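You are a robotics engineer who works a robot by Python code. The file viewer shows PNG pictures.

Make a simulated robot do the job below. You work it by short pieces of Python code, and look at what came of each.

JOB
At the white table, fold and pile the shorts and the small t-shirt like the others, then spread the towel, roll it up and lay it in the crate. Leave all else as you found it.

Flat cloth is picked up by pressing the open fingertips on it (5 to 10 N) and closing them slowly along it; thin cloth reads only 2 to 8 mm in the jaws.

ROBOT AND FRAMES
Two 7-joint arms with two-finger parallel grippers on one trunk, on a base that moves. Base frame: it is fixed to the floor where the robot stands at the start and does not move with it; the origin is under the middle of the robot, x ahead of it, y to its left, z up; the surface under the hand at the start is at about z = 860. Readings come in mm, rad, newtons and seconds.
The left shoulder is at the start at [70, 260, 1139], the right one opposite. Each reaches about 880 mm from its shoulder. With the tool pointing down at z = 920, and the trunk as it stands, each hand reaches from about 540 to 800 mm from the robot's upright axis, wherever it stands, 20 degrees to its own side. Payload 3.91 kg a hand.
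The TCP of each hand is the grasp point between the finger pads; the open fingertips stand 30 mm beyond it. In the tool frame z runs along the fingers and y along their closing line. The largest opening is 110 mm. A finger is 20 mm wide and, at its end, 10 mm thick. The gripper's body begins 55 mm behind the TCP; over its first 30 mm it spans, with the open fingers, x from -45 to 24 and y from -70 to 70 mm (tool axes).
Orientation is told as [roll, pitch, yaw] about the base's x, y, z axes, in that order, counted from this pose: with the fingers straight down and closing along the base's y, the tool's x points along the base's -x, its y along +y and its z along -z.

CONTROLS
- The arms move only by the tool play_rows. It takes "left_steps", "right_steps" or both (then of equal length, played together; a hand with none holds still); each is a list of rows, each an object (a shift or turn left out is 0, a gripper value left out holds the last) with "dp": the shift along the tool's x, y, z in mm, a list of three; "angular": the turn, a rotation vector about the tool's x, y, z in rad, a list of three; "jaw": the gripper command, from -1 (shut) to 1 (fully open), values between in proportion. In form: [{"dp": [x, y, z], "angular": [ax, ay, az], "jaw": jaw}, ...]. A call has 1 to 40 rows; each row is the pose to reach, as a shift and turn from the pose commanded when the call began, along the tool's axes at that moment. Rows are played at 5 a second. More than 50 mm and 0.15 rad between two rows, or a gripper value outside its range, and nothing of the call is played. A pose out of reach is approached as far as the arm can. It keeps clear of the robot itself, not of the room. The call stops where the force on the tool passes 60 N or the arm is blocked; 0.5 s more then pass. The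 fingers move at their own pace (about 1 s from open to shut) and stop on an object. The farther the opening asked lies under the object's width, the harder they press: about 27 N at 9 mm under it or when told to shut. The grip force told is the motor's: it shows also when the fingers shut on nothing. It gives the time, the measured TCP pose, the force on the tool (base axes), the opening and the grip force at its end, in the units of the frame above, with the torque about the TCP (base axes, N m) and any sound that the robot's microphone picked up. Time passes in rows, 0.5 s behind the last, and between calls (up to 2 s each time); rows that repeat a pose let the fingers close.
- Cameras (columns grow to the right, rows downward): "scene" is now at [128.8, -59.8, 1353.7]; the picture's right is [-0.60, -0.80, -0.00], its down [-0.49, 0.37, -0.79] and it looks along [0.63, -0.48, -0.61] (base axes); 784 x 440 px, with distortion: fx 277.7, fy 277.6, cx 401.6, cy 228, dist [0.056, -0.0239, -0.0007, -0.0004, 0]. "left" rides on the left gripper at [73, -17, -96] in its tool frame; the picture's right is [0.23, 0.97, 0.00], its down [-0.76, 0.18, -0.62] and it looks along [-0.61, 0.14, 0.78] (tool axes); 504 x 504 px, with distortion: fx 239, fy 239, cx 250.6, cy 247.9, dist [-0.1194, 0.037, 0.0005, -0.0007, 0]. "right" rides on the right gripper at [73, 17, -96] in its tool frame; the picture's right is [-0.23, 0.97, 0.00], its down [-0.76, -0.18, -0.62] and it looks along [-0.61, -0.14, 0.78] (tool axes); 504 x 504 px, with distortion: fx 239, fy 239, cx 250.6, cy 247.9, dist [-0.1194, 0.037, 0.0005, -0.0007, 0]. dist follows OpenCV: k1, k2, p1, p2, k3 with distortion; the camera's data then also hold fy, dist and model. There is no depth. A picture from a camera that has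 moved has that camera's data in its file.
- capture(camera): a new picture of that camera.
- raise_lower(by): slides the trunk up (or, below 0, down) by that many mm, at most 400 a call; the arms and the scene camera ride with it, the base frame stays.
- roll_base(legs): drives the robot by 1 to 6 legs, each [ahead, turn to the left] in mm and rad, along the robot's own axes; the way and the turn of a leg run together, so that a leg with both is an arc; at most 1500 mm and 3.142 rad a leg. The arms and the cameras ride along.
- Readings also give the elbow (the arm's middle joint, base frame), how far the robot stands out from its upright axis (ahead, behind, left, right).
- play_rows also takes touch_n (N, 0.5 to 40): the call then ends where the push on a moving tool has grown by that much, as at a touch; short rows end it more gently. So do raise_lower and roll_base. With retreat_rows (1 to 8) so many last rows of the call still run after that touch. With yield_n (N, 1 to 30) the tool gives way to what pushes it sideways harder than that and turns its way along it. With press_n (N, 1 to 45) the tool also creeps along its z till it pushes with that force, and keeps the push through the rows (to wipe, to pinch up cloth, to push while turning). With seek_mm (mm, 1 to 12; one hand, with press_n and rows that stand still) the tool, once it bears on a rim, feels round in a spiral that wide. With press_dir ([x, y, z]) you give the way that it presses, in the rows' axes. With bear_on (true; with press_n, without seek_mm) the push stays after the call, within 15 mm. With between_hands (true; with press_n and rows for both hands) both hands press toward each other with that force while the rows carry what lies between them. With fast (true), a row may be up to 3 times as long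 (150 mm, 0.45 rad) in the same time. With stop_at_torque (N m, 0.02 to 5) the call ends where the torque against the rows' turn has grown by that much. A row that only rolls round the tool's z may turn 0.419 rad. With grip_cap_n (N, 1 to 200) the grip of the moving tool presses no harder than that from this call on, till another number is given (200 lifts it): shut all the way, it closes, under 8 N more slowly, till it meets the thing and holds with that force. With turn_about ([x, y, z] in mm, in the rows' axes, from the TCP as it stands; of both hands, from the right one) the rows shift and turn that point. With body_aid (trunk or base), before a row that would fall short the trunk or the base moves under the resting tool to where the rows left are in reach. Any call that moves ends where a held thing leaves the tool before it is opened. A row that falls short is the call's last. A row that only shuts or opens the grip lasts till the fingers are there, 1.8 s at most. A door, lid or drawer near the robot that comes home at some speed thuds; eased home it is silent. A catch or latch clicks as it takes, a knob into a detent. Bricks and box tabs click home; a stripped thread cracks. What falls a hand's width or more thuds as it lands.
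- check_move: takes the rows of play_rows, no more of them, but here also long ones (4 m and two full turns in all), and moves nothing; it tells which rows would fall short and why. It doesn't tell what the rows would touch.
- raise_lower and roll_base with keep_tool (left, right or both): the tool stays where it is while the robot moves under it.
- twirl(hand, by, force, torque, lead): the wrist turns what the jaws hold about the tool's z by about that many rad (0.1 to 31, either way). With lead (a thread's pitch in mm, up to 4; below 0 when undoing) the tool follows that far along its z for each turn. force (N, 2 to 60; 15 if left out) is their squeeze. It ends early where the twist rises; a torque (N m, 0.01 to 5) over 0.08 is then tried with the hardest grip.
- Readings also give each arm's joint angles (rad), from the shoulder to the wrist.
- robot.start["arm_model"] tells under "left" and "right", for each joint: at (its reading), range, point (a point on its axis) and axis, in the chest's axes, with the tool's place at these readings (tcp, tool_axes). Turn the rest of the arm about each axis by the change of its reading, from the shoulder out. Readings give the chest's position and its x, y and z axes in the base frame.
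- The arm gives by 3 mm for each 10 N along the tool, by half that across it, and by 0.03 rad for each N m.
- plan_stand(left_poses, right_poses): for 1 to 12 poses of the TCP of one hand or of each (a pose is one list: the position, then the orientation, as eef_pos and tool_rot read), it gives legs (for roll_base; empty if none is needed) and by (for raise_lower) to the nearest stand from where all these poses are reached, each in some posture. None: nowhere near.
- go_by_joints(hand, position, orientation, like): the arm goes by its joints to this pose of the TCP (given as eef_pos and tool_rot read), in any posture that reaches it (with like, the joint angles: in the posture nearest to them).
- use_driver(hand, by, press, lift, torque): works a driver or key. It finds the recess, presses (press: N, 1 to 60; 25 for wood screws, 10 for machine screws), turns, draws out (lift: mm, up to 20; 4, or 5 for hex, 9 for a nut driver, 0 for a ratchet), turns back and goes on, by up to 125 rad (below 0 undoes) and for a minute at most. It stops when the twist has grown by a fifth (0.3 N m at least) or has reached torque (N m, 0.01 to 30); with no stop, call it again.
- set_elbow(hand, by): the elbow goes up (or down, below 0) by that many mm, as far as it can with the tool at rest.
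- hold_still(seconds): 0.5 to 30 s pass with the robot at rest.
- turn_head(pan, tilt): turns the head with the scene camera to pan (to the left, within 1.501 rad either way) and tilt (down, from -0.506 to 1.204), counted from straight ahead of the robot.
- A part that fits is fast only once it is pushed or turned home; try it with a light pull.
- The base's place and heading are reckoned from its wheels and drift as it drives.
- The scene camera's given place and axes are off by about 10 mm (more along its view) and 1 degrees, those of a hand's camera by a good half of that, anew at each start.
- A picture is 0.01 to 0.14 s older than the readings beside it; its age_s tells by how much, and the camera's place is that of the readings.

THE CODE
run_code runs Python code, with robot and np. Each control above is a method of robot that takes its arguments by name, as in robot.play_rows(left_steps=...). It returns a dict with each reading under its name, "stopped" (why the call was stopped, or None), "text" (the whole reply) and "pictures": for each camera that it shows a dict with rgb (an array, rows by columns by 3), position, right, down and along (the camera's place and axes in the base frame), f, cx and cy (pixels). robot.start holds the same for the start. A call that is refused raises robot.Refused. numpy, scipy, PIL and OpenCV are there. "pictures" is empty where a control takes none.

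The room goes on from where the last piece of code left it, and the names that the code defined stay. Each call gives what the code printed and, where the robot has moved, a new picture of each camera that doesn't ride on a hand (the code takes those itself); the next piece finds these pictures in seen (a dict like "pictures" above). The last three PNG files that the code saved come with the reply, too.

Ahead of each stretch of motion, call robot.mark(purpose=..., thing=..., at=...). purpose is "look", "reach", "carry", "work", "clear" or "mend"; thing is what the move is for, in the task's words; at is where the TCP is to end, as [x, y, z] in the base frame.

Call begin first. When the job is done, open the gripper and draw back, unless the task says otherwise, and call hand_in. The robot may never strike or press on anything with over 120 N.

Request:
begin()

```text
The code runs in /workdir/runs/start0.
time_s: 0.0
left_eef_pos: [454.4, -51.6, 1124.8]
left_tool_rot: [0.002, -0.002, 0.002]
left_ft_force: [0.0, 0.0, 0.0]
left_ft_torque: [0.0, 0.0, 0.0]
left_finger_gap: 110.0
left_gripper_force: 0.1
left_joint angles: [2.623, -0.225, -2.292, 1.587, -0.466, 0.993, -2.695]
left_elbow: [268.0, 153.0, 1444.0]
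right_eef_pos: [428.3, -477.1, 1124.3]
right_tool_rot: [0.0, 0.0, 0.0]
right_ft_force: [0.0, 0.0, 0.0]
right_ft_torque: [0.0, 0.0, 0.0]
right_finger_gap: 110.0
right_gripper_force: 0.1
right_joint angles: [-0.281, 2.4, 0.325, 1.824, -1.253, 0.737, 2.21]
right_elbow: [177.0, -509.0, 1405.0]
trunk travel left (down, up): [-649.0, 291.0]
robot x, y, heading: [1.5, -4.5, -0.002]
stands out: [510.0, 280.0, 330.0, 590.0]
chest position: [0.2, -0.3, 1138.5]
chest axes: [[1.0, 0.0, -0.0001], [0.0, 1.0, 0.0002], [0.0001, -0.0002, 1.0]]
head pan, tilt: [-0.648, 0.654]
at 0 s; pictures: scene
```

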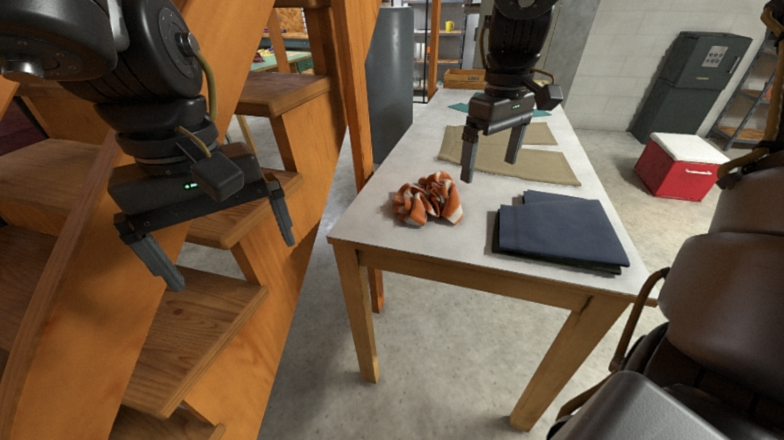

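```python
import cv2, json
from PIL import Image
print(robot.start.keys())
for k,v in robot.start.items():
    if k not in('pictures','text'): print(k, v)
def save(p,name,s=1,crop=None):
    im=p['rgb']
    if crop: im=im[crop[1]:crop[3],crop[0]:crop[2]]
    im=cv2.resize(im,None,fx=s,fy=s,interpolation=cv2.INTER_CUBIC)
    Image.fromarray(im).save(name)
r=robot.capture(camera='scene'); print(r.keys()); S0=r['pictures']['scene']
print({k:v for k,v in S0.items() if k!='rgb'})
L0=robot.capture(camera='left')['pictures']['left']; R0=robot.capture(camera='right')['pictures']['right']
save(S0,'s.png',4,(320,50,680,320)); save(L0,'l.png',2); save(R0,'r.png',2)
```

```text
dict_keys(['stopped', 'text', 'time_s', 'left_eef_pos', 'left_tool_rot', 'left_ft_force', 'left_ft_torque', 'left_finger_gap', 'left_gripper_force', 'left_joint angles', 'left_elbow', 'right_eef_pos', 'right_tool_rot', 'right_ft_force', 'right_ft_torque', 'right_finger_gap', 'right_gripper_force', 'right_joint angles', 'right_elbow', 'trunk travel left (down, up)', 'robot x, y, heading', 'stands out', 'chest position', 'chest axes', 'head pan, tilt', 'pictures', 'arm_model'])
stopped None
time_s 0.0
left_eef_pos [454.4, -51.6, 1124.8]
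left_tool_rot [0.002, -0.002, 0.002]
left_ft_force [0.0, 0.0, 0.0]
left_ft_torque [0.0, 0.0, 0.0]
left_finger_gap 110.0
left_gripper_force 0.1
left_joint angles [2.623, -0.225, -2.292, 1.587, -0.466, 0.993, -2.695]
left_elbow [268.0, 153.0, 1444.0]
right_eef_pos [428.3, -477.1, 1124.3]
right_tool_rot [0.0, 0.0, 0.0]
right_ft_force [0.0, 0.0, 0.0]
right_ft_torque [0.0, 0.0, 0.0]
right_finger_gap 110.0
right_gripper_force 0.1
right_joint angles [-0.281, 2.4, 0.325, 1.824, -1.253, 0.737, 2.21]
right_elbow [177.0, -509.0, 1405.0]
trunk travel left (down, up) [-649.0, 291.0]
robot x, y, heading [1.5, -4.5, -0.002]
stands out [510.0, 280.0, 330.0, 590.0]
chest position [0.2, -0.3, 1138.5]
chest axes [[1.0, 0.0, -0.0001], [0.0, 1.0, 0.0002], [0.0001, -0.0002, 1.0]]
head pan, tilt [-0.648, 0.654]
arm_model {'left': {'at': [2.62306, -0.22585, -2.29214, 1.58703, -0.46688, 0.99362, -2.69409], 'range': [[-1.15192, 2.96706], [-0.40143, 2.56563], [-2.56563, 2.56563], [0.03491, 2.51327], [-1.46608, 1.46608], [-2.00713, 2.00713], [-3.00197, 3.00197]], 'point': [[69.9, 188.1, 0.0], [69.9, 260.4, 0.0], [124.7, 235.0, 96.1], [267.8, 153.1, 305.7], [395.0, -23.2, 218.7], [453.7, -51.2, 176.5], [453.8, -51.1, 121.5]], 'axis': [[0.0, -1.0, 0.0002], [-0.8686, 0.0001, 0.4956], [-0.483, 0.2236, -0.8466], [0.7255, 0.6435, -0.2439], [-0.4909, 0.2355, -0.8388], [0.4308, 0.9025, 0.0013], [-0.0019, -0.0005, 1.0]], 'slides': [False, False, False, False, False, False, False], 'tcp': [454.1, -51.1, -13.5], 'tool_axes': [[-1.0, -0.0021, -0.0019], [-0.0021, 1.0, 0.0005], [0.0019, 0.0005, -1.0]]}, 'right': {'at': [-0.28065, 2.3993, 0.32498, 1.82457, -1.2535, 0.73583, 2.20906], 'range': [[-1.15192, 2.96706], [-0.40143, 2.56563], [-2.56563, 2.56563], [0.03491, 2.51327], [-1.46608, 1.46608], [-2.00713, 2.00713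], [-3.00197, 3.00197]], 'point': [[69.9, -187.5, 0.1], [69.9, -259.9, 0.1], [93.0, -336.6, 80.6], [177.1, -508.3, 266.5], [396.9, -434.5, 233.7], [427.9, -476.4, 176.2], [428.0, -476.4, 121.2]], 'axis': [[0.0, -1.0, 0.0002], [-0.9609, 0.0001, 0.2768], [0.204, -0.6758, 0.7083], [-0.1294, 0.6986, 0.7038], [0.441, -0.5951, 0.6718], [0.8034, 0.5954, 0.0], [0.0005, -0.0007, -1.0]], 'slides': [False, False, False, False, False, False, False], 'tcp': [428.0, -476.5, -13.8], 'tool_axes': [[-1.0, 0.0005, -0.0005], [0.0005, 1.0, -0.0007], [0.0005, -0.0007, -1.0]]}}
dict_keys(['stopped', 'text', 'taken', 'pictures'])
{'position': array([ 128.8,  -59.8, 1353.7]), 'right': array([-6.028e-01, -7.979e-01, -1.000e-04]), 'down': array([-0.4859,  0.3672, -0.7932]), 'along': array([ 0.6329, -0.478 , -0.609 ]), 'f': 277.7, 'cx': 401.6, 'cy': 228.0, 'fy': 277.6, 'dist': array([ 0.056 , -0.0239, -0.0007, -0.0004,  0.    ]), 'model': 'radial', 'age_s': 0.033}
at 0 s; pictures: s.png, l.png, r.png
```

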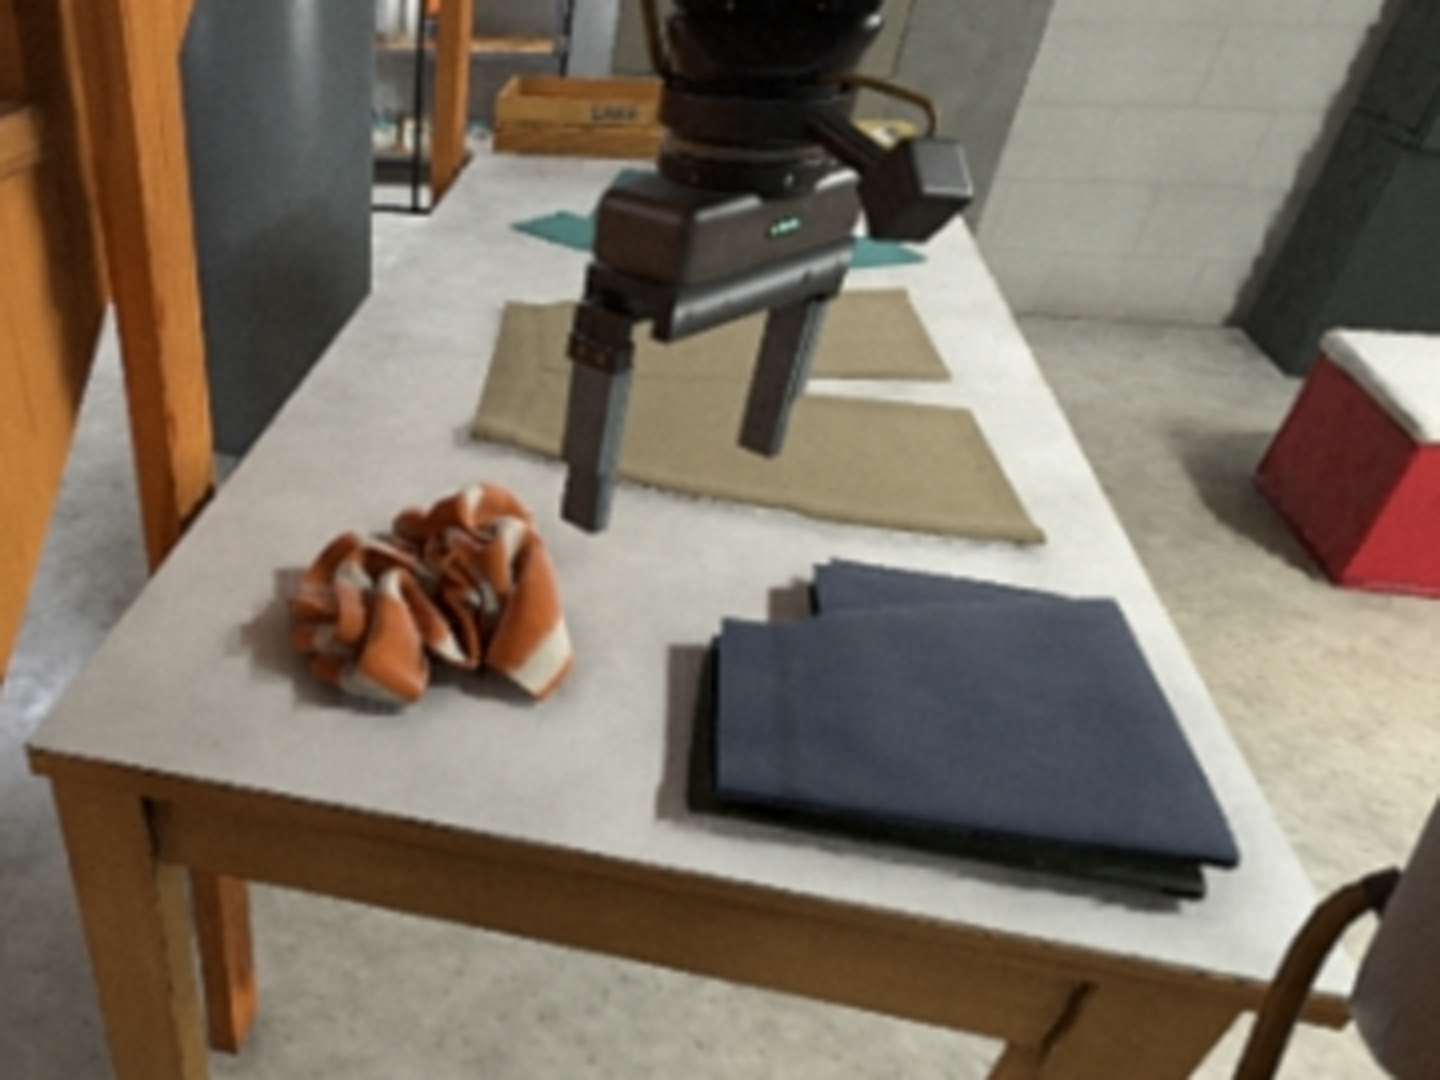

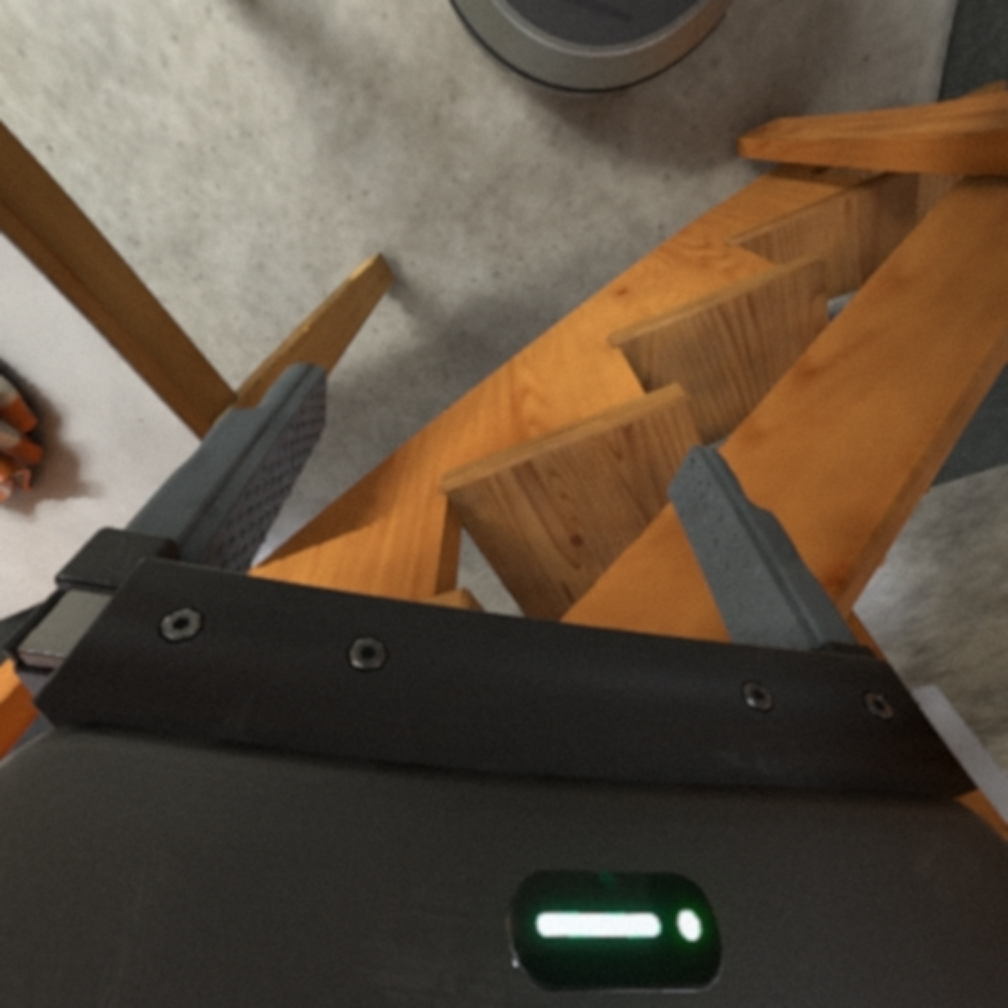

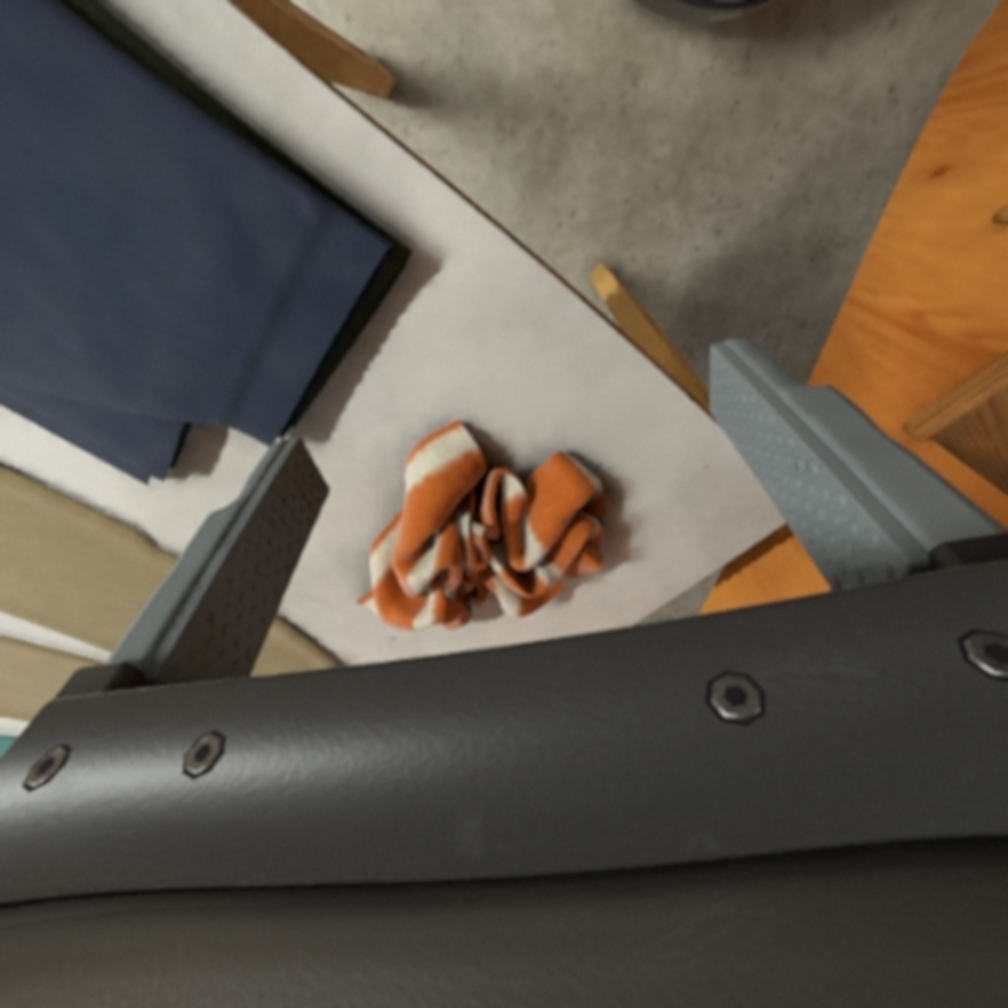

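```python
def KD(p):
    return np.array([[p['f'],0,p['cx']],[0,p.get('fy',p['f']),p['cy']],[0,0,1.]]), np.array(p.get('dist',np.zeros(5)),float)
def Rm(p): return np.array([p['right'],p['down'],p['along']],float)
def ray(p,uv):
    K,D=KD(p); uv=np.array(uv,float).reshape(-1,1,2)
    n=cv2.undistortPointsIter(uv,K,D,None,None,(3,50,1e-9)).reshape(-1,2)
    d=np.c_[n,np.ones(len(n))]@Rm(p)
    return d/np.linalg.norm(d,axis=1)[:,None]
def onz(p,uv,z):
    d=ray(p,uv); o=np.array(p['position'],float)
    return o+d*((z-o[2])/d[:,2])[:,None]
def proj(p,P):
    P=np.array(P,float).reshape(-1,3); c=(P-p['position'])@Rm(p).T
    K,D=KD(p); x=c[:,0]/c[:,2]; y=c[:,1]/c[:,2]; r2=x*x+y*y
    k=1+D[0]*r2+D[1]*r2**2+D[4]*r2**3
    xd=x*k+2*D[2]*x*y+D[3]*(r2+2*x*x); yd=y*k+D[2]*(r2+2*y*y)+2*D[3]*x*y
    uv=np.c_[K[0,0]*xd+K[0,2],K[1,1]*yd+K[1,2]]
    uv[(c[:,2]<=0)|(r2>3.5)]=-1e4
    return uv
def tri(obs):
    A=np.zeros((3,3));b=np.zeros(3)
    for p,uv in obs:
        d=ray(p,uv)[0];M=np.eye(3)-np.outer(d,d);A+=M;b+=M@p['position']
    X=np.linalg.solve(A,b)
    return X,[float(np.linalg.norm(np.cross(X-p['position'],ray(p,uv)[0]))) for p,uv in obs]
np.set_printoptions(precision=1,suppress=True)
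# table corner
print(tri([(S0,(320+27/4,50+746/4)),(R0,(786/2,524/2))]))
print(tri([(S0,(320+27/4,50+746/4)),(L0,(203/2,438/2))]))
print('blue corner',tri([(S0,(320+718/4,50+790/4)),(R0,(392/2,243/2))]))
print('blue corner2',tri([(S0,(320+722/4,50+618/4)),(R0,(272/2,444/2))]))
for n,uv in dict(c1=(27,746),c2=(1345,990),farL=(470,155),right=(960,215),right2=(1200,680),left=(370,292)).items():
    print(n,onz(S0,(320+uv[0]/4,50+uv[1]/4),860))
```

```text
(array([ 720.8, -250.8,  876.1]), [2.386301272971293, 2.3863012729714])
(array([ 536.4, -190.4, 1020.6]), [2.3958080955837877, 2.395808095583769])
blue corner (array([ 387.3, -536.4,  918.6]), [5.269322598526252, 5.269322598526113])
blue corner2 (array([ 484.5, -659.1,  941.8]), [6.036946085232318, 6.036946085232269])
c1 [[ 736.8 -256.8  860. ]]
c2 [[ 114.8 -736.3  860. ]]
farL [[ 1943.9 -1795.5   860. ]]
right [[ 1087.8 -2102.1   860. ]]
right2 [[ 283.  -985.7  860. ]]
left [[ 1383.8 -1085.2   860. ]]
at 0 s; pictures: none, as the robot has not moved
```

```python
robot.mark(purpose='look',thing='the floor beside the white table',at=[428,-477,1124])
r=robot.turn_head(pan=-1.5,tilt=0.6); print(r['text'])
S1=robot.capture(camera='scene')['pictures']['scene']; save(S1,'s.png',2)
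for n,uv in dict(cool1=(635,172),cool2=(657,197),cool3=(700,200),cab=(630,132),cab2=(645,143)).items(): print(n,onz(S0,uv,0))
```

```text
time_s: 1.6
left_eef_pos: [454.4, -51.6, 1124.8]
left_tool_rot: [0.002, -0.002, 0.002]
left_ft_force: [0.0, 0.0, -0.1]
left_ft_torque: [0.01, 0.0, 0.0]
left_finger_gap: 110.0
left_gripper_force: 0.2
left_joint angles: [2.623, -0.225, -2.292, 1.587, -0.468, 0.993, -2.695]
left_elbow: [268.0, 153.0, 1444.0]
right_eef_pos: [428.3, -477.1, 1124.3]
right_tool_rot: [0.0, 0.0, 0.0]
right_ft_force: [-0.1, 0.0, 0.0]
right_ft_torque: [0.0, -0.01, 0.0]
right_finger_gap: 110.0
right_gripper_force: 0.1
right_joint angles: [-0.281, 2.4, 0.325, 1.824, -1.253, 0.737, 2.21]
right_elbow: [177.0, -509.0, 1405.0]
trunk travel left (down, up): [-649.0, 291.0]
robot x, y, heading: [1.5, -4.5, -0.002]
stands out: [510.0, 280.0, 330.0, 590.0]
chest position: [0.2, -0.3, 1138.5]
chest axes: [[1.0, 0.0, -0.0001], [0.0, 1.0, 0.0003], [0.0001, -0.0003, 1.0]]
head pan, tilt: [-1.497, 0.6]
cool1 [[  829.2 -3649.      0. ]]
cool2 [[  507.6 -3243.1     0. ]]
cool3 [[  261.3 -3480.6     0. ]]
cab [[ 1368.1 -4955.5     0. ]]
cab2 [[ 1084.4 -4649.1    -0. ]]
at 2 s; pictures: scene, s.png
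```

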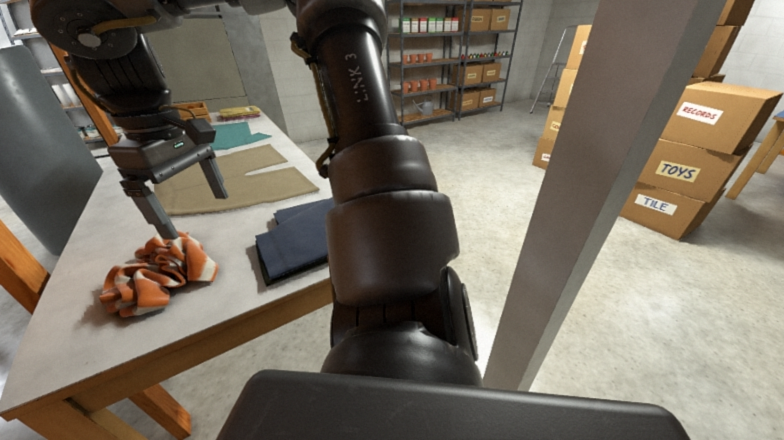

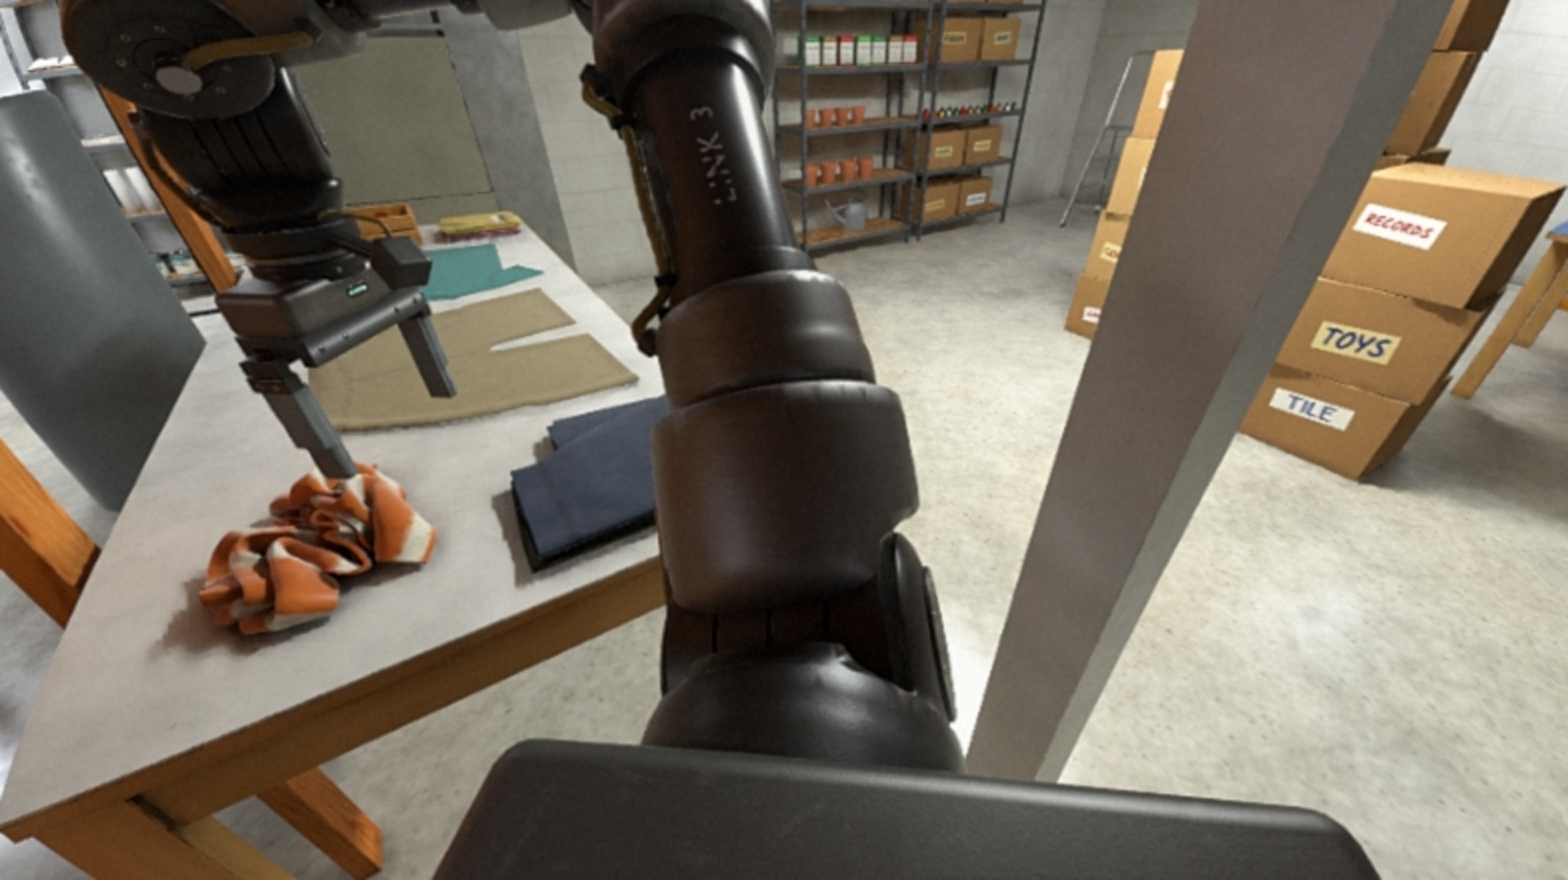

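```python
print(S1['position'])
for n,uv in dict(L1=(1200,0),L2=(968,768),M1=(1310,200),M2=(1035,780),R1=(1452,0),R2=(1058,782)).items():
    d=ray(S1,np.array(uv)/2)[0]; print(n,np.degrees(np.arctan2(d[1],d[0])).round(1),np.degrees(np.arcsin(d[2])).round(1), onz(S1,np.array(uv)/2,0))
for n,uv in dict(box1=(1357,480),box2=(1243,432),box3=(1068,330),box4=(1090,340),shelf=(810,255),shelf2=(1003,220),tleg=(1462,398)).items(): print(n,onz(S1,np.array(uv)/2,0))
for n,uv in dict(c1=(2,826),e=(660,555),e2=(630,325),far=(520,213),l=(205,345)).items(): print(n,onz(S1,np.array(uv)/2,860))
# floor map
def topdown(p,z,x0,x1,y0,y1,res):
    xs=np.arange(x1,x0,-res); ys=np.arange(y1,y0,-res)
    X,Y=np.meshgrid(xs,ys,indexing='ij')
    uv=proj(p,np.c_[X.ravel(),Y.ravel(),np.full(X.size,z)]).reshape(X.shape+(2,)).astype('float32')
    return cv2.remap(p['rgb'],uv[...,0],uv[...,1],cv2.INTER_CUBIC)
ims=[topdown(p,0,-2000,1500,-3000,1000,8) for p in (S0,S1,R0,L0)]
Image.fromarray(np.vstack([np.hstack(ims[:2]),np.hstack(ims[2:])])).save('f.png')
```

```text
[  57.6 -101.  1359.2]
L1 -114.3 3.6 [[ 8975.9 19641.2     0. ]]
L2 -115.4 -59.9 [[-280.  -811.2    0. ]]
M1 -125.2 -8.0 [[-5507.6 -7991.7     0. ]]
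M2 -125.0 -58.0 [[-429.1 -797.3    0. ]]
R1 -127.7 3.3 [[14290.2 18316.4     0. ]]
R2 -127.7 -57.1 [[-480.4 -797.3    0. ]]
box1 [[-1997.3 -2073.2     0. ]]
box2 [[-1760.5 -2417.5     0. ]]
box3 [[-1372.4 -3620.6     0. ]]
box4 [[-1453.2 -3462.6     0. ]]
shelf [[  377.6 -5305.9     0. ]]
shelf2 [[-1654.  -6831.9     0. ]]
tleg [[-2998.5 -2821.3     0. ]]
c1 [[ 720.2 -248.9  860. ]]
e [[ 274.4 -595.6  860. ]]
e2 [[  566.  -1353.4   860. ]]
far [[ 1420.8 -2533.    860. ]]
l [[ 1419.6 -1153.5   860. ]]
at 2 s; pictures: f.png
```

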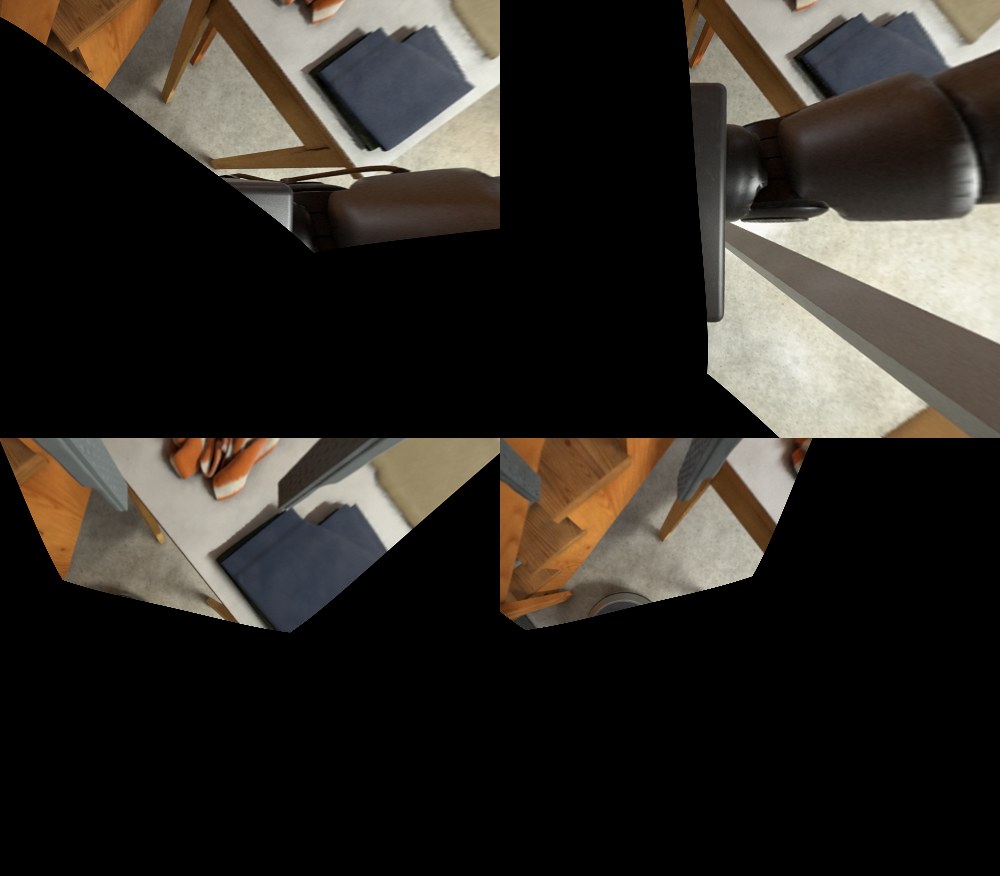

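```python
robot.mark(purpose='look',thing='the floor to the left and behind',at=[428,-477,1124])
r=robot.turn_head(pan=1.5,tilt=0.6)
S2=robot.capture(camera='scene')['pictures']['scene']; save(S2,'s.png',2)
```

```text
at 5 s; pictures: scene, s.png
```

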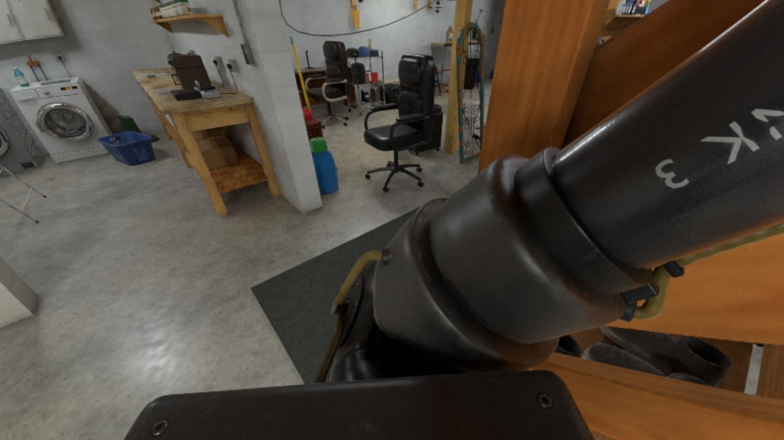

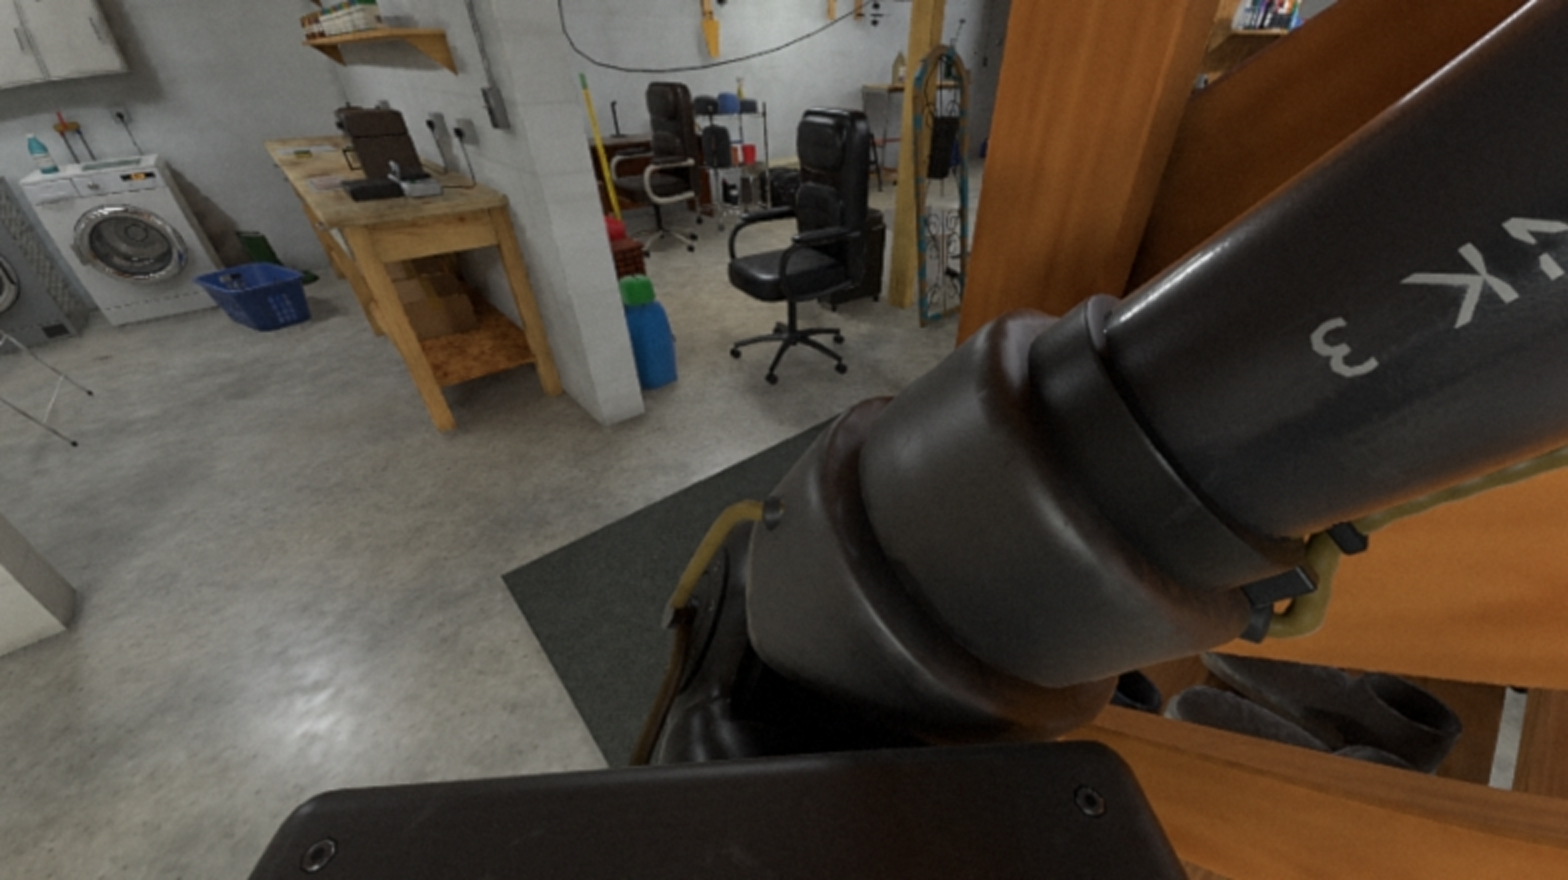

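```python
print(S2['position'])
for n,uv in dict(wallc=(68,628),wallc2=(76,592),wallc3=(0,655),mat=(503,577),wall=(608,425),bench=(445,432),rack=(75,445),newL=(960,330),newR=(1125,290)).items():
    d=ray(S2,np.array(uv)/2)[0]; print(n,np.degrees(np.arctan2(d[1],d[0])).round(1), onz(S2,np.array(uv)/2,0))
print('newel foot',onz(L0,(740/2,148/2),0),onz(L0,(780/2,120/2),0),onz(L0,(770/2,172/2),0))
print('base', onz(L0,(590/2,92/2),60), onz(L0,(452/2,2/2),60),onz(L0,(728/2,10/2),60))
print('tleg',onz(L0,(380/2,255/2),0),onz(R0,(600/2,265/2),0),onz(R0,(392/2,90/2),0), onz(S0,(372,382),0),onz(S0,(522,430),0))
for uv in [(1008,84),(1008,178),(900,178),(560,620),(850,600),(1008,340)]:
    print(uv,[onz(L0,np.array(uv)/2,z)[0] for z in (0,400,800)])
```

```text
[  57.5  100.3 1359.2]
wallc 149.0 [[-2012.1  1345.6     0. ]]
wallc2 147.4 [[-2120.9  1493.6     0. ]]
wallc3 152.3 [[-2133.1  1250.5     0. ]]
mat 122.9 [[-822.  1459.3    0. ]]
wall 108.0 [[-693.  2407.8    0. ]]
bench 122.5 [[-1405.7  2393.9     0. ]]
rack 142.6 [[-2938.7  2392.9     0. ]]
newL 69.5 [[1310.2 3443.6    0. ]]
newR 56.0 [[2753.3 4097.9    0. ]]
newel foot [[267.7 440.6   0. ]] [[199.1 499.2   0. ]] [[290.  529.5   0. ]]
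base [[265.9  83.2  60. ]] [[ 200.7 -200.    60. ]] [[ 92.2 287.3  60. ]]
tleg [[ 679.8 -294.     0. ]] [[ 663.1 -285.1    0. ]] [[ 220.  -655.9    0. ]] [[ 687.4 -310.8    0. ]] [[ 167.  -700.6    0. ]]
(1008, 84) [array([ 46.6, 916.5,   0. ]), array([156.5, 593. , 400. ]), array([266.4, 269.6, 800. ])]
(1008, 178) [array([ 163.1, 1068.4,    0. ]), array([234.8, 695.1, 400. ]), array([306.5, 321.9, 800. ])]
(900, 178) [array([219.1, 829.2,   0. ]), array([272.4, 534.4, 400. ]), array([325.8, 239.6, 800. ])]
(560, 620) [array([1921.4,  550.3,    0. ]), array([1416.3,  347. ,  400. ]), array([911.3, 143.7, 800. ])]
(850, 600) [array([1544.5, 1749.8,    0. ]), array([1163.1, 1153. ,  400. ]), array([781.6, 556.2, 800. ])]
(1008, 340) [array([ 456. , 1417.8,    0. ]), array([431.6, 929.9, 400. ]), array([407.3, 442. , 800. ])]
at 5 s; pictures: none, as the robot has not moved
```

```python
import time
from scipy.spatial.transform import Rotation as Rot
ims=[topdown(p,0,-3000,1500,-3000,3000,6) for p in (S0,S1,S2)]
m=ims[0].copy()
for i in ims[1:]:
    k=i.sum(2)>0; m[k]=i[k]
def px(x,y): return (int((3000-y)/6),int((1500-x)/6))
cv2.circle(m,px(0,0),int(280/6),(255,0,0),2)
for x in range(-3000,1500,500):
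    for y in range(-3000,3000,500): cv2.circle(m,px(x,y),2,(0,255,0),-1)
Image.fromarray(m).save('f.png')
AM=robot.start['arm_model']
def fk(side,q):
    m=AM[side]; R=np.eye(3); t=np.zeros(3); pts=[]
    for i in range(7):
        p=np.array(m['point'][i]); ax=np.array(m['axis'][i]); ax/=np.linalg.norm(ax)
        pts.append(R@p+t)
        Ri=Rot.from_rotvec(ax*(q[i]-m['at'][i])).as_matrix()
        t=t+R@(p-Ri@p); R=R@Ri
    return R@np.array(m['tcp'])+t, R@np.array(m['tool_axes']).T, np.array(pts)
R_0=np.diag([-1.,1,-1])
def rpy2R(rpy): return Rot.from_euler('xyz',rpy).as_matrix()@R_0
def R2rpy(R): return Rot.from_matrix(R@R_0.T).as_euler('xyz')
print(fk('right',robot.start['right_joint angles']))
print(robot.check_move(right_steps=[{'dp':[0,230,0]}])['text'])
```

```text
(array([ 428.1, -476.3,  -13.7]), array([[-1.,  0.,  0.],
       [ 0.,  1., -0.],
       [-0., -0., -1.]]), array([[  69.9, -187.5,    0.1],
       [  69.9, -259.9,    0.1],
       [  93. , -336.5,   80.6],
       [ 177.2, -508.1,  266.6],
       [ 397.1, -434.4,  233.8],
       [ 428.1, -476.3,  176.3],
       [ 428.2, -476.2,  121.3]]))
every row is in reach
at 5 s; pictures: scene, f.png
```

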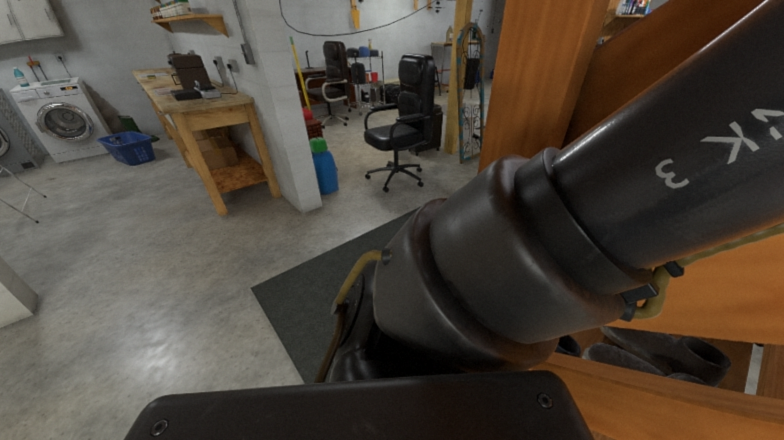

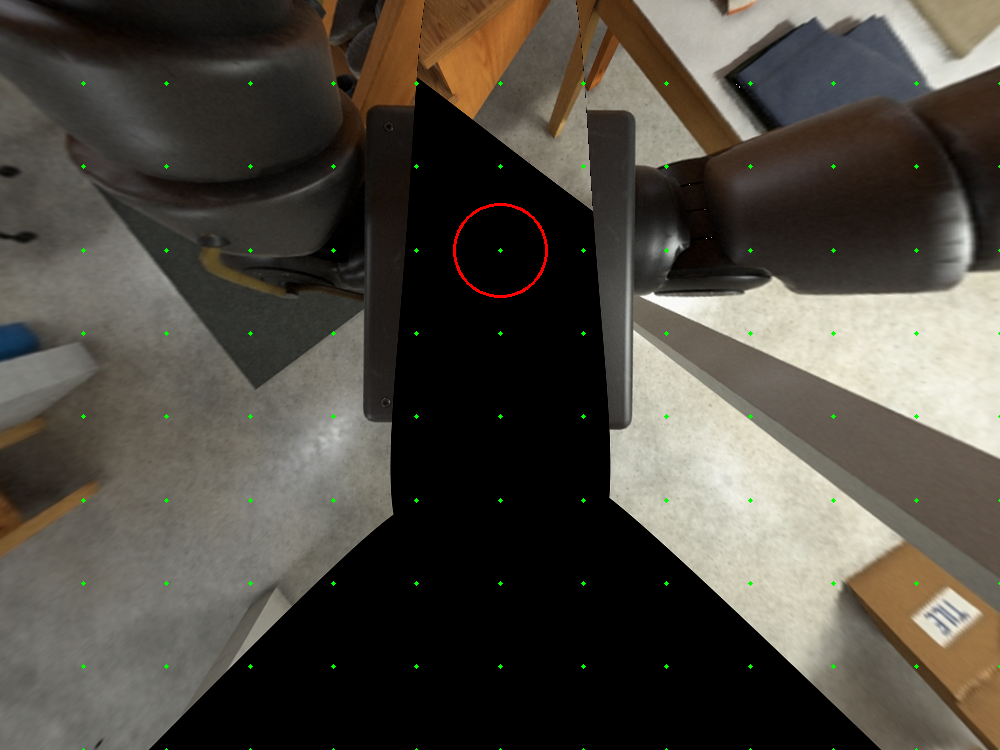

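```python
ST={}
def upd(r):
    for k,v in r.items():
        if k not in('pictures','text'): ST[k]=v
    return r
upd(robot.start)
def pose(s): return np.array(ST[s+'_eef_pos'],float), rpy2R(ST[s+'_tool_rot'])
def brief(r=None):
    if r is not None and r.get('stopped'): print('STOPPED:',r['stopped'])
    for s in('left','right'):
        print(s,ST[s+'_eef_pos'],ST[s+'_tool_rot'],'F',ST[s+'_ft_force'],'gap',ST[s+'_finger_gap'],'gf',ST[s+'_gripper_force'],'elb',ST[s+'_elbow'],'q',ST[s+'_joint angles'])
    print('t',ST['time_s'],'base',ST['robot x, y, heading'],'out',ST['stands out'],'chest',ST['chest position'])
    if r is not None:
        std=('time_s','left_','right_','trunk travel','robot x','stands out','chest','head pan')
        for l in r['text'].split('\n'):
            if l.strip() and not l.startswith(std): print('>>',l)
def torows(s,seq):
    p0,R0_=pose(s); rows=[]
    for p,R,j in seq:
        d={'dp':[float(x) for x in R0_.T@(np.array(p)-p0)],'angular':[float(x) for x in Rot.from_matrix(R0_.T@R).as_rotvec()]}
        if j is not None: d['jaw']=float(j)
        rows.append(d)
    return rows
def slerp(Ra,Rb,t): return Ra@Rot.from_rotvec(Rot.from_matrix(Ra.T@Rb).as_rotvec()*t).as_matrix()
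def plan(wps,step=40,astep=0.12):
    # wps: {side:[(p,R,jaw),...]} equal counts; straight pieces, both hands in step
    seq={s:[] for s in wps}; cur={s:pose(s) for s in wps}
    for i in range(len(next(iter(wps.values())))):
        n=1; st=step[i] if hasattr(step,'__len__') else step
        tg={}
        for s in wps:
            p,R,j=wps[s][i]; p=cur[s][0] if p is None else np.array(p,float); R=cur[s][1] if R is None else R; tg[s]=(p,R,j)
            n=max(n,int(np.ceil(np.linalg.norm(p-cur[s][0])/st)),int(np.ceil(Rot.from_matrix(cur[s][1].T@R).magnitude()/astep)))
        for s in wps:
            p,R,j=tg[s]
            for k in range(1,n+1): seq[s].append((cur[s][0]+(p-cur[s][0])*k/n,slerp(cur[s][1],R,k/n),j))
            cur[s]=(p,R)
    return seq
def chk(seq):
    n=len(next(iter(seq.values()))); idx=np.unique(np.linspace(0,n-1,min(n,40)).round().astype(int))
    r=robot.check_move(**{s+'_steps':torows(s,[q[i] for i in idx]) for s,q in seq.items()}); print('check(%d rows):'%n,r['text']); return r
def play(seq,quiet=False,**kw):
    n=len(next(iter(seq.values()))); k=int(np.ceil(n/40)); edges=np.linspace(0,n,k+1).round().astype(int)
    for a,b in zip(edges[:-1],edges[1:]):
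        r=upd(robot.play_rows(**{s+'_steps':torows(s,q[a:b]) for s,q in seq.items()},**kw))
        if r['stopped']: break
    if not quiet: brief(r)
    return r
def cap(c): return robot.capture(camera=c)['pictures'][c]
robot.mark(purpose='clear',thing='right arm tucked in to pass the post',at=[420,-235,1124])
r=play(plan({'right':[([420,-235,1124],R_0,None)]}))
```

```text
left [453.7, -51.7, 1125.1] [0.002, -0.002, 0.002] F [0.1, 0.0, 0.2] gap 110.0 gf 0.0 elb [268.0, 152.0, 1444.0] q [2.623, -0.227, -2.292, 1.587, -0.468, 0.995, -2.695]
right [419.6, -234.9, 1124.6] [0.0, -0.002, -0.002] F [-0.1, 0.0, 0.0] gap 110.0 gf 0.1 elb [292.0, -449.0, 1382.0] q [-0.714, 2.543, 1.271, 2.086, -1.41, 0.705, 3.009]
t 6.7 base [1.5, -4.5, -0.002] out [510.0, 280.0, 330.0, 520.0] chest [-0.6, -0.1, 1138.5]
>> right joints allow a turn about the tool's z of: [0.0, -5.934]
at 7 s; pictures: scene
```

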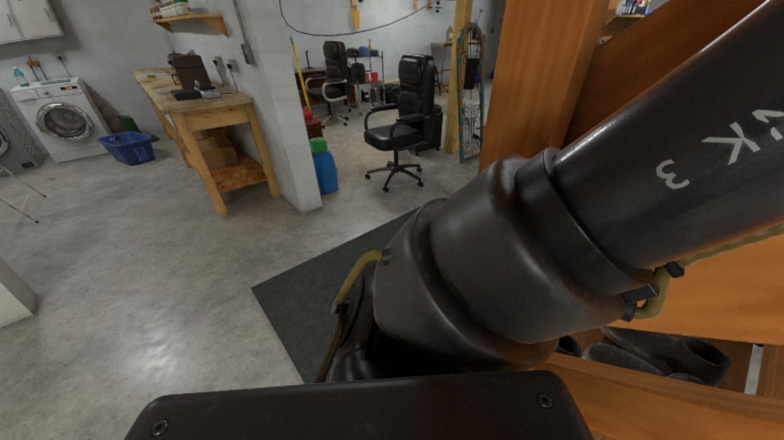

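```python
from scipy.optimize import least_squares
def Rz(a): return Rot.from_euler('z',a).as_matrix()
def ik(side,p,R,q0,w=0.5):
    rg=np.array(AM[side]['range']); q0=np.clip(q0,rg[:,0]+1e-3,rg[:,1]-1e-3)
    def f(q):
        t,Rq,_=fk(side,q); return np.r_[t-p,300*Rot.from_matrix(R.T@Rq).as_rotvec(),w*(q-q0)]
    s=least_squares(f,q0,bounds=(rg[:,0],rg[:,1])); return s.x,np.linalg.norm(s.fun[:6])
np.set_printoptions(precision=2,suppress=True)
for s in('left','right'): print(s,fk(s,np.zeros(7)))
rng=np.random.default_rng(0)
for s,y in(('right',-230),('left',230)):
    sols=[]
    for i in range(30):
        rg=np.array(AM[s]['range']); q,e=ik(s,np.array([480,y,-300]),R_0,rng.uniform(rg[:,0],rg[:,1]))
        if e<1: sols.append((fk(s,q)[2][3][2],q,fk(s,q)[2][3]))
    for z,q,e in sorted(sols,key=lambda x:x[0]): print(s,q,e.round())
```

```text
left (array([  70.02,  260.25, -878.04]), array([[-1., -0.,  0.],
       [-0.,  1.,  0.],
       [-0.,  0., -1.]]), array([[  69.9 ,  188.1 ,    0.  ],
       [  69.91,  260.4 ,   -0.03],
       [  69.94,  260.38, -113.53],
       [ 100.91,  260.39, -378.41],
       [  69.95,  260.33, -610.51],
       [  69.94,  260.37, -688.04],
       [  69.98,  260.31, -743.04]]))
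right (array([  69.91, -260.26, -878.04]), array([[-1., -0.,  0.],
       [-0.,  1., -0.],
       [-0., -0., -1.]]), array([[  69.9 , -187.5 ,    0.1 ],
       [  69.9 , -259.9 ,    0.1 ],
       [  69.85, -259.99, -113.46],
       [ 100.89, -260.06, -378.32],
       [  69.94, -260.16, -610.43],
       [  69.97, -260.13, -688.04],
       [  69.97, -260.23, -743.04]]))
right [ 1.56  0.6  -1.68  1.93 -1.47 -0.05  2.9 ] [ 400. -448.   -7.]
right [ 1.56  0.6  -1.68  1.93 -1.47 -0.05  2.9 ] [ 400. -448.   -7.]
right [ 1.56  0.6  -1.68  1.93 -1.47 -0.05  2.9 ] [ 400. -448.   -7.]
right [ 1.58  0.6  -1.71  1.93 -1.44 -0.04  2.9 ] [ 400. -447.   -1.]
right [ 1.94  0.45 -2.33  1.98 -0.91  0.09  3.  ] [ 405. -404.  107.]
right [ 1.94  0.45 -2.33  1.98 -0.91  0.09  3.  ] [ 405. -404.  107.]
left [ 1.56  0.6  -1.68  1.93 -1.47 -0.05  2.9 ] [400. 448.  -7.]
left [ 1.56  0.6  -1.68  1.93 -1.47 -0.05  2.9 ] [400. 448.  -7.]
left [ 1.56  0.6  -1.68  1.93 -1.47 -0.05  2.9 ] [400. 448.  -7.]
left [ 1.58  0.6  -1.71  1.93 -1.44 -0.04  2.9 ] [400. 448.  -2.]
left [ 1.64  0.59 -1.81  1.94 -1.36 -0.02  2.92] [401. 445.  16.]
left [ 1.82  0.53 -2.1   1.96 -1.12  0.05  2.96] [404. 428.  67.]
left [ 1.94  0.45 -2.33  1.98 -0.91  0.09  3.  ] [405. 405. 106.]
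left [ 1.94  0.45 -2.33  1.98 -0.91  0.09  3.  ] [405. 405. 106.]
left [ 1.94  0.45 -2.33  1.98 -0.91  0.09  3.  ] [405. 405. 106.]
at 7 s; pictures: none, as the robot has not moved
```

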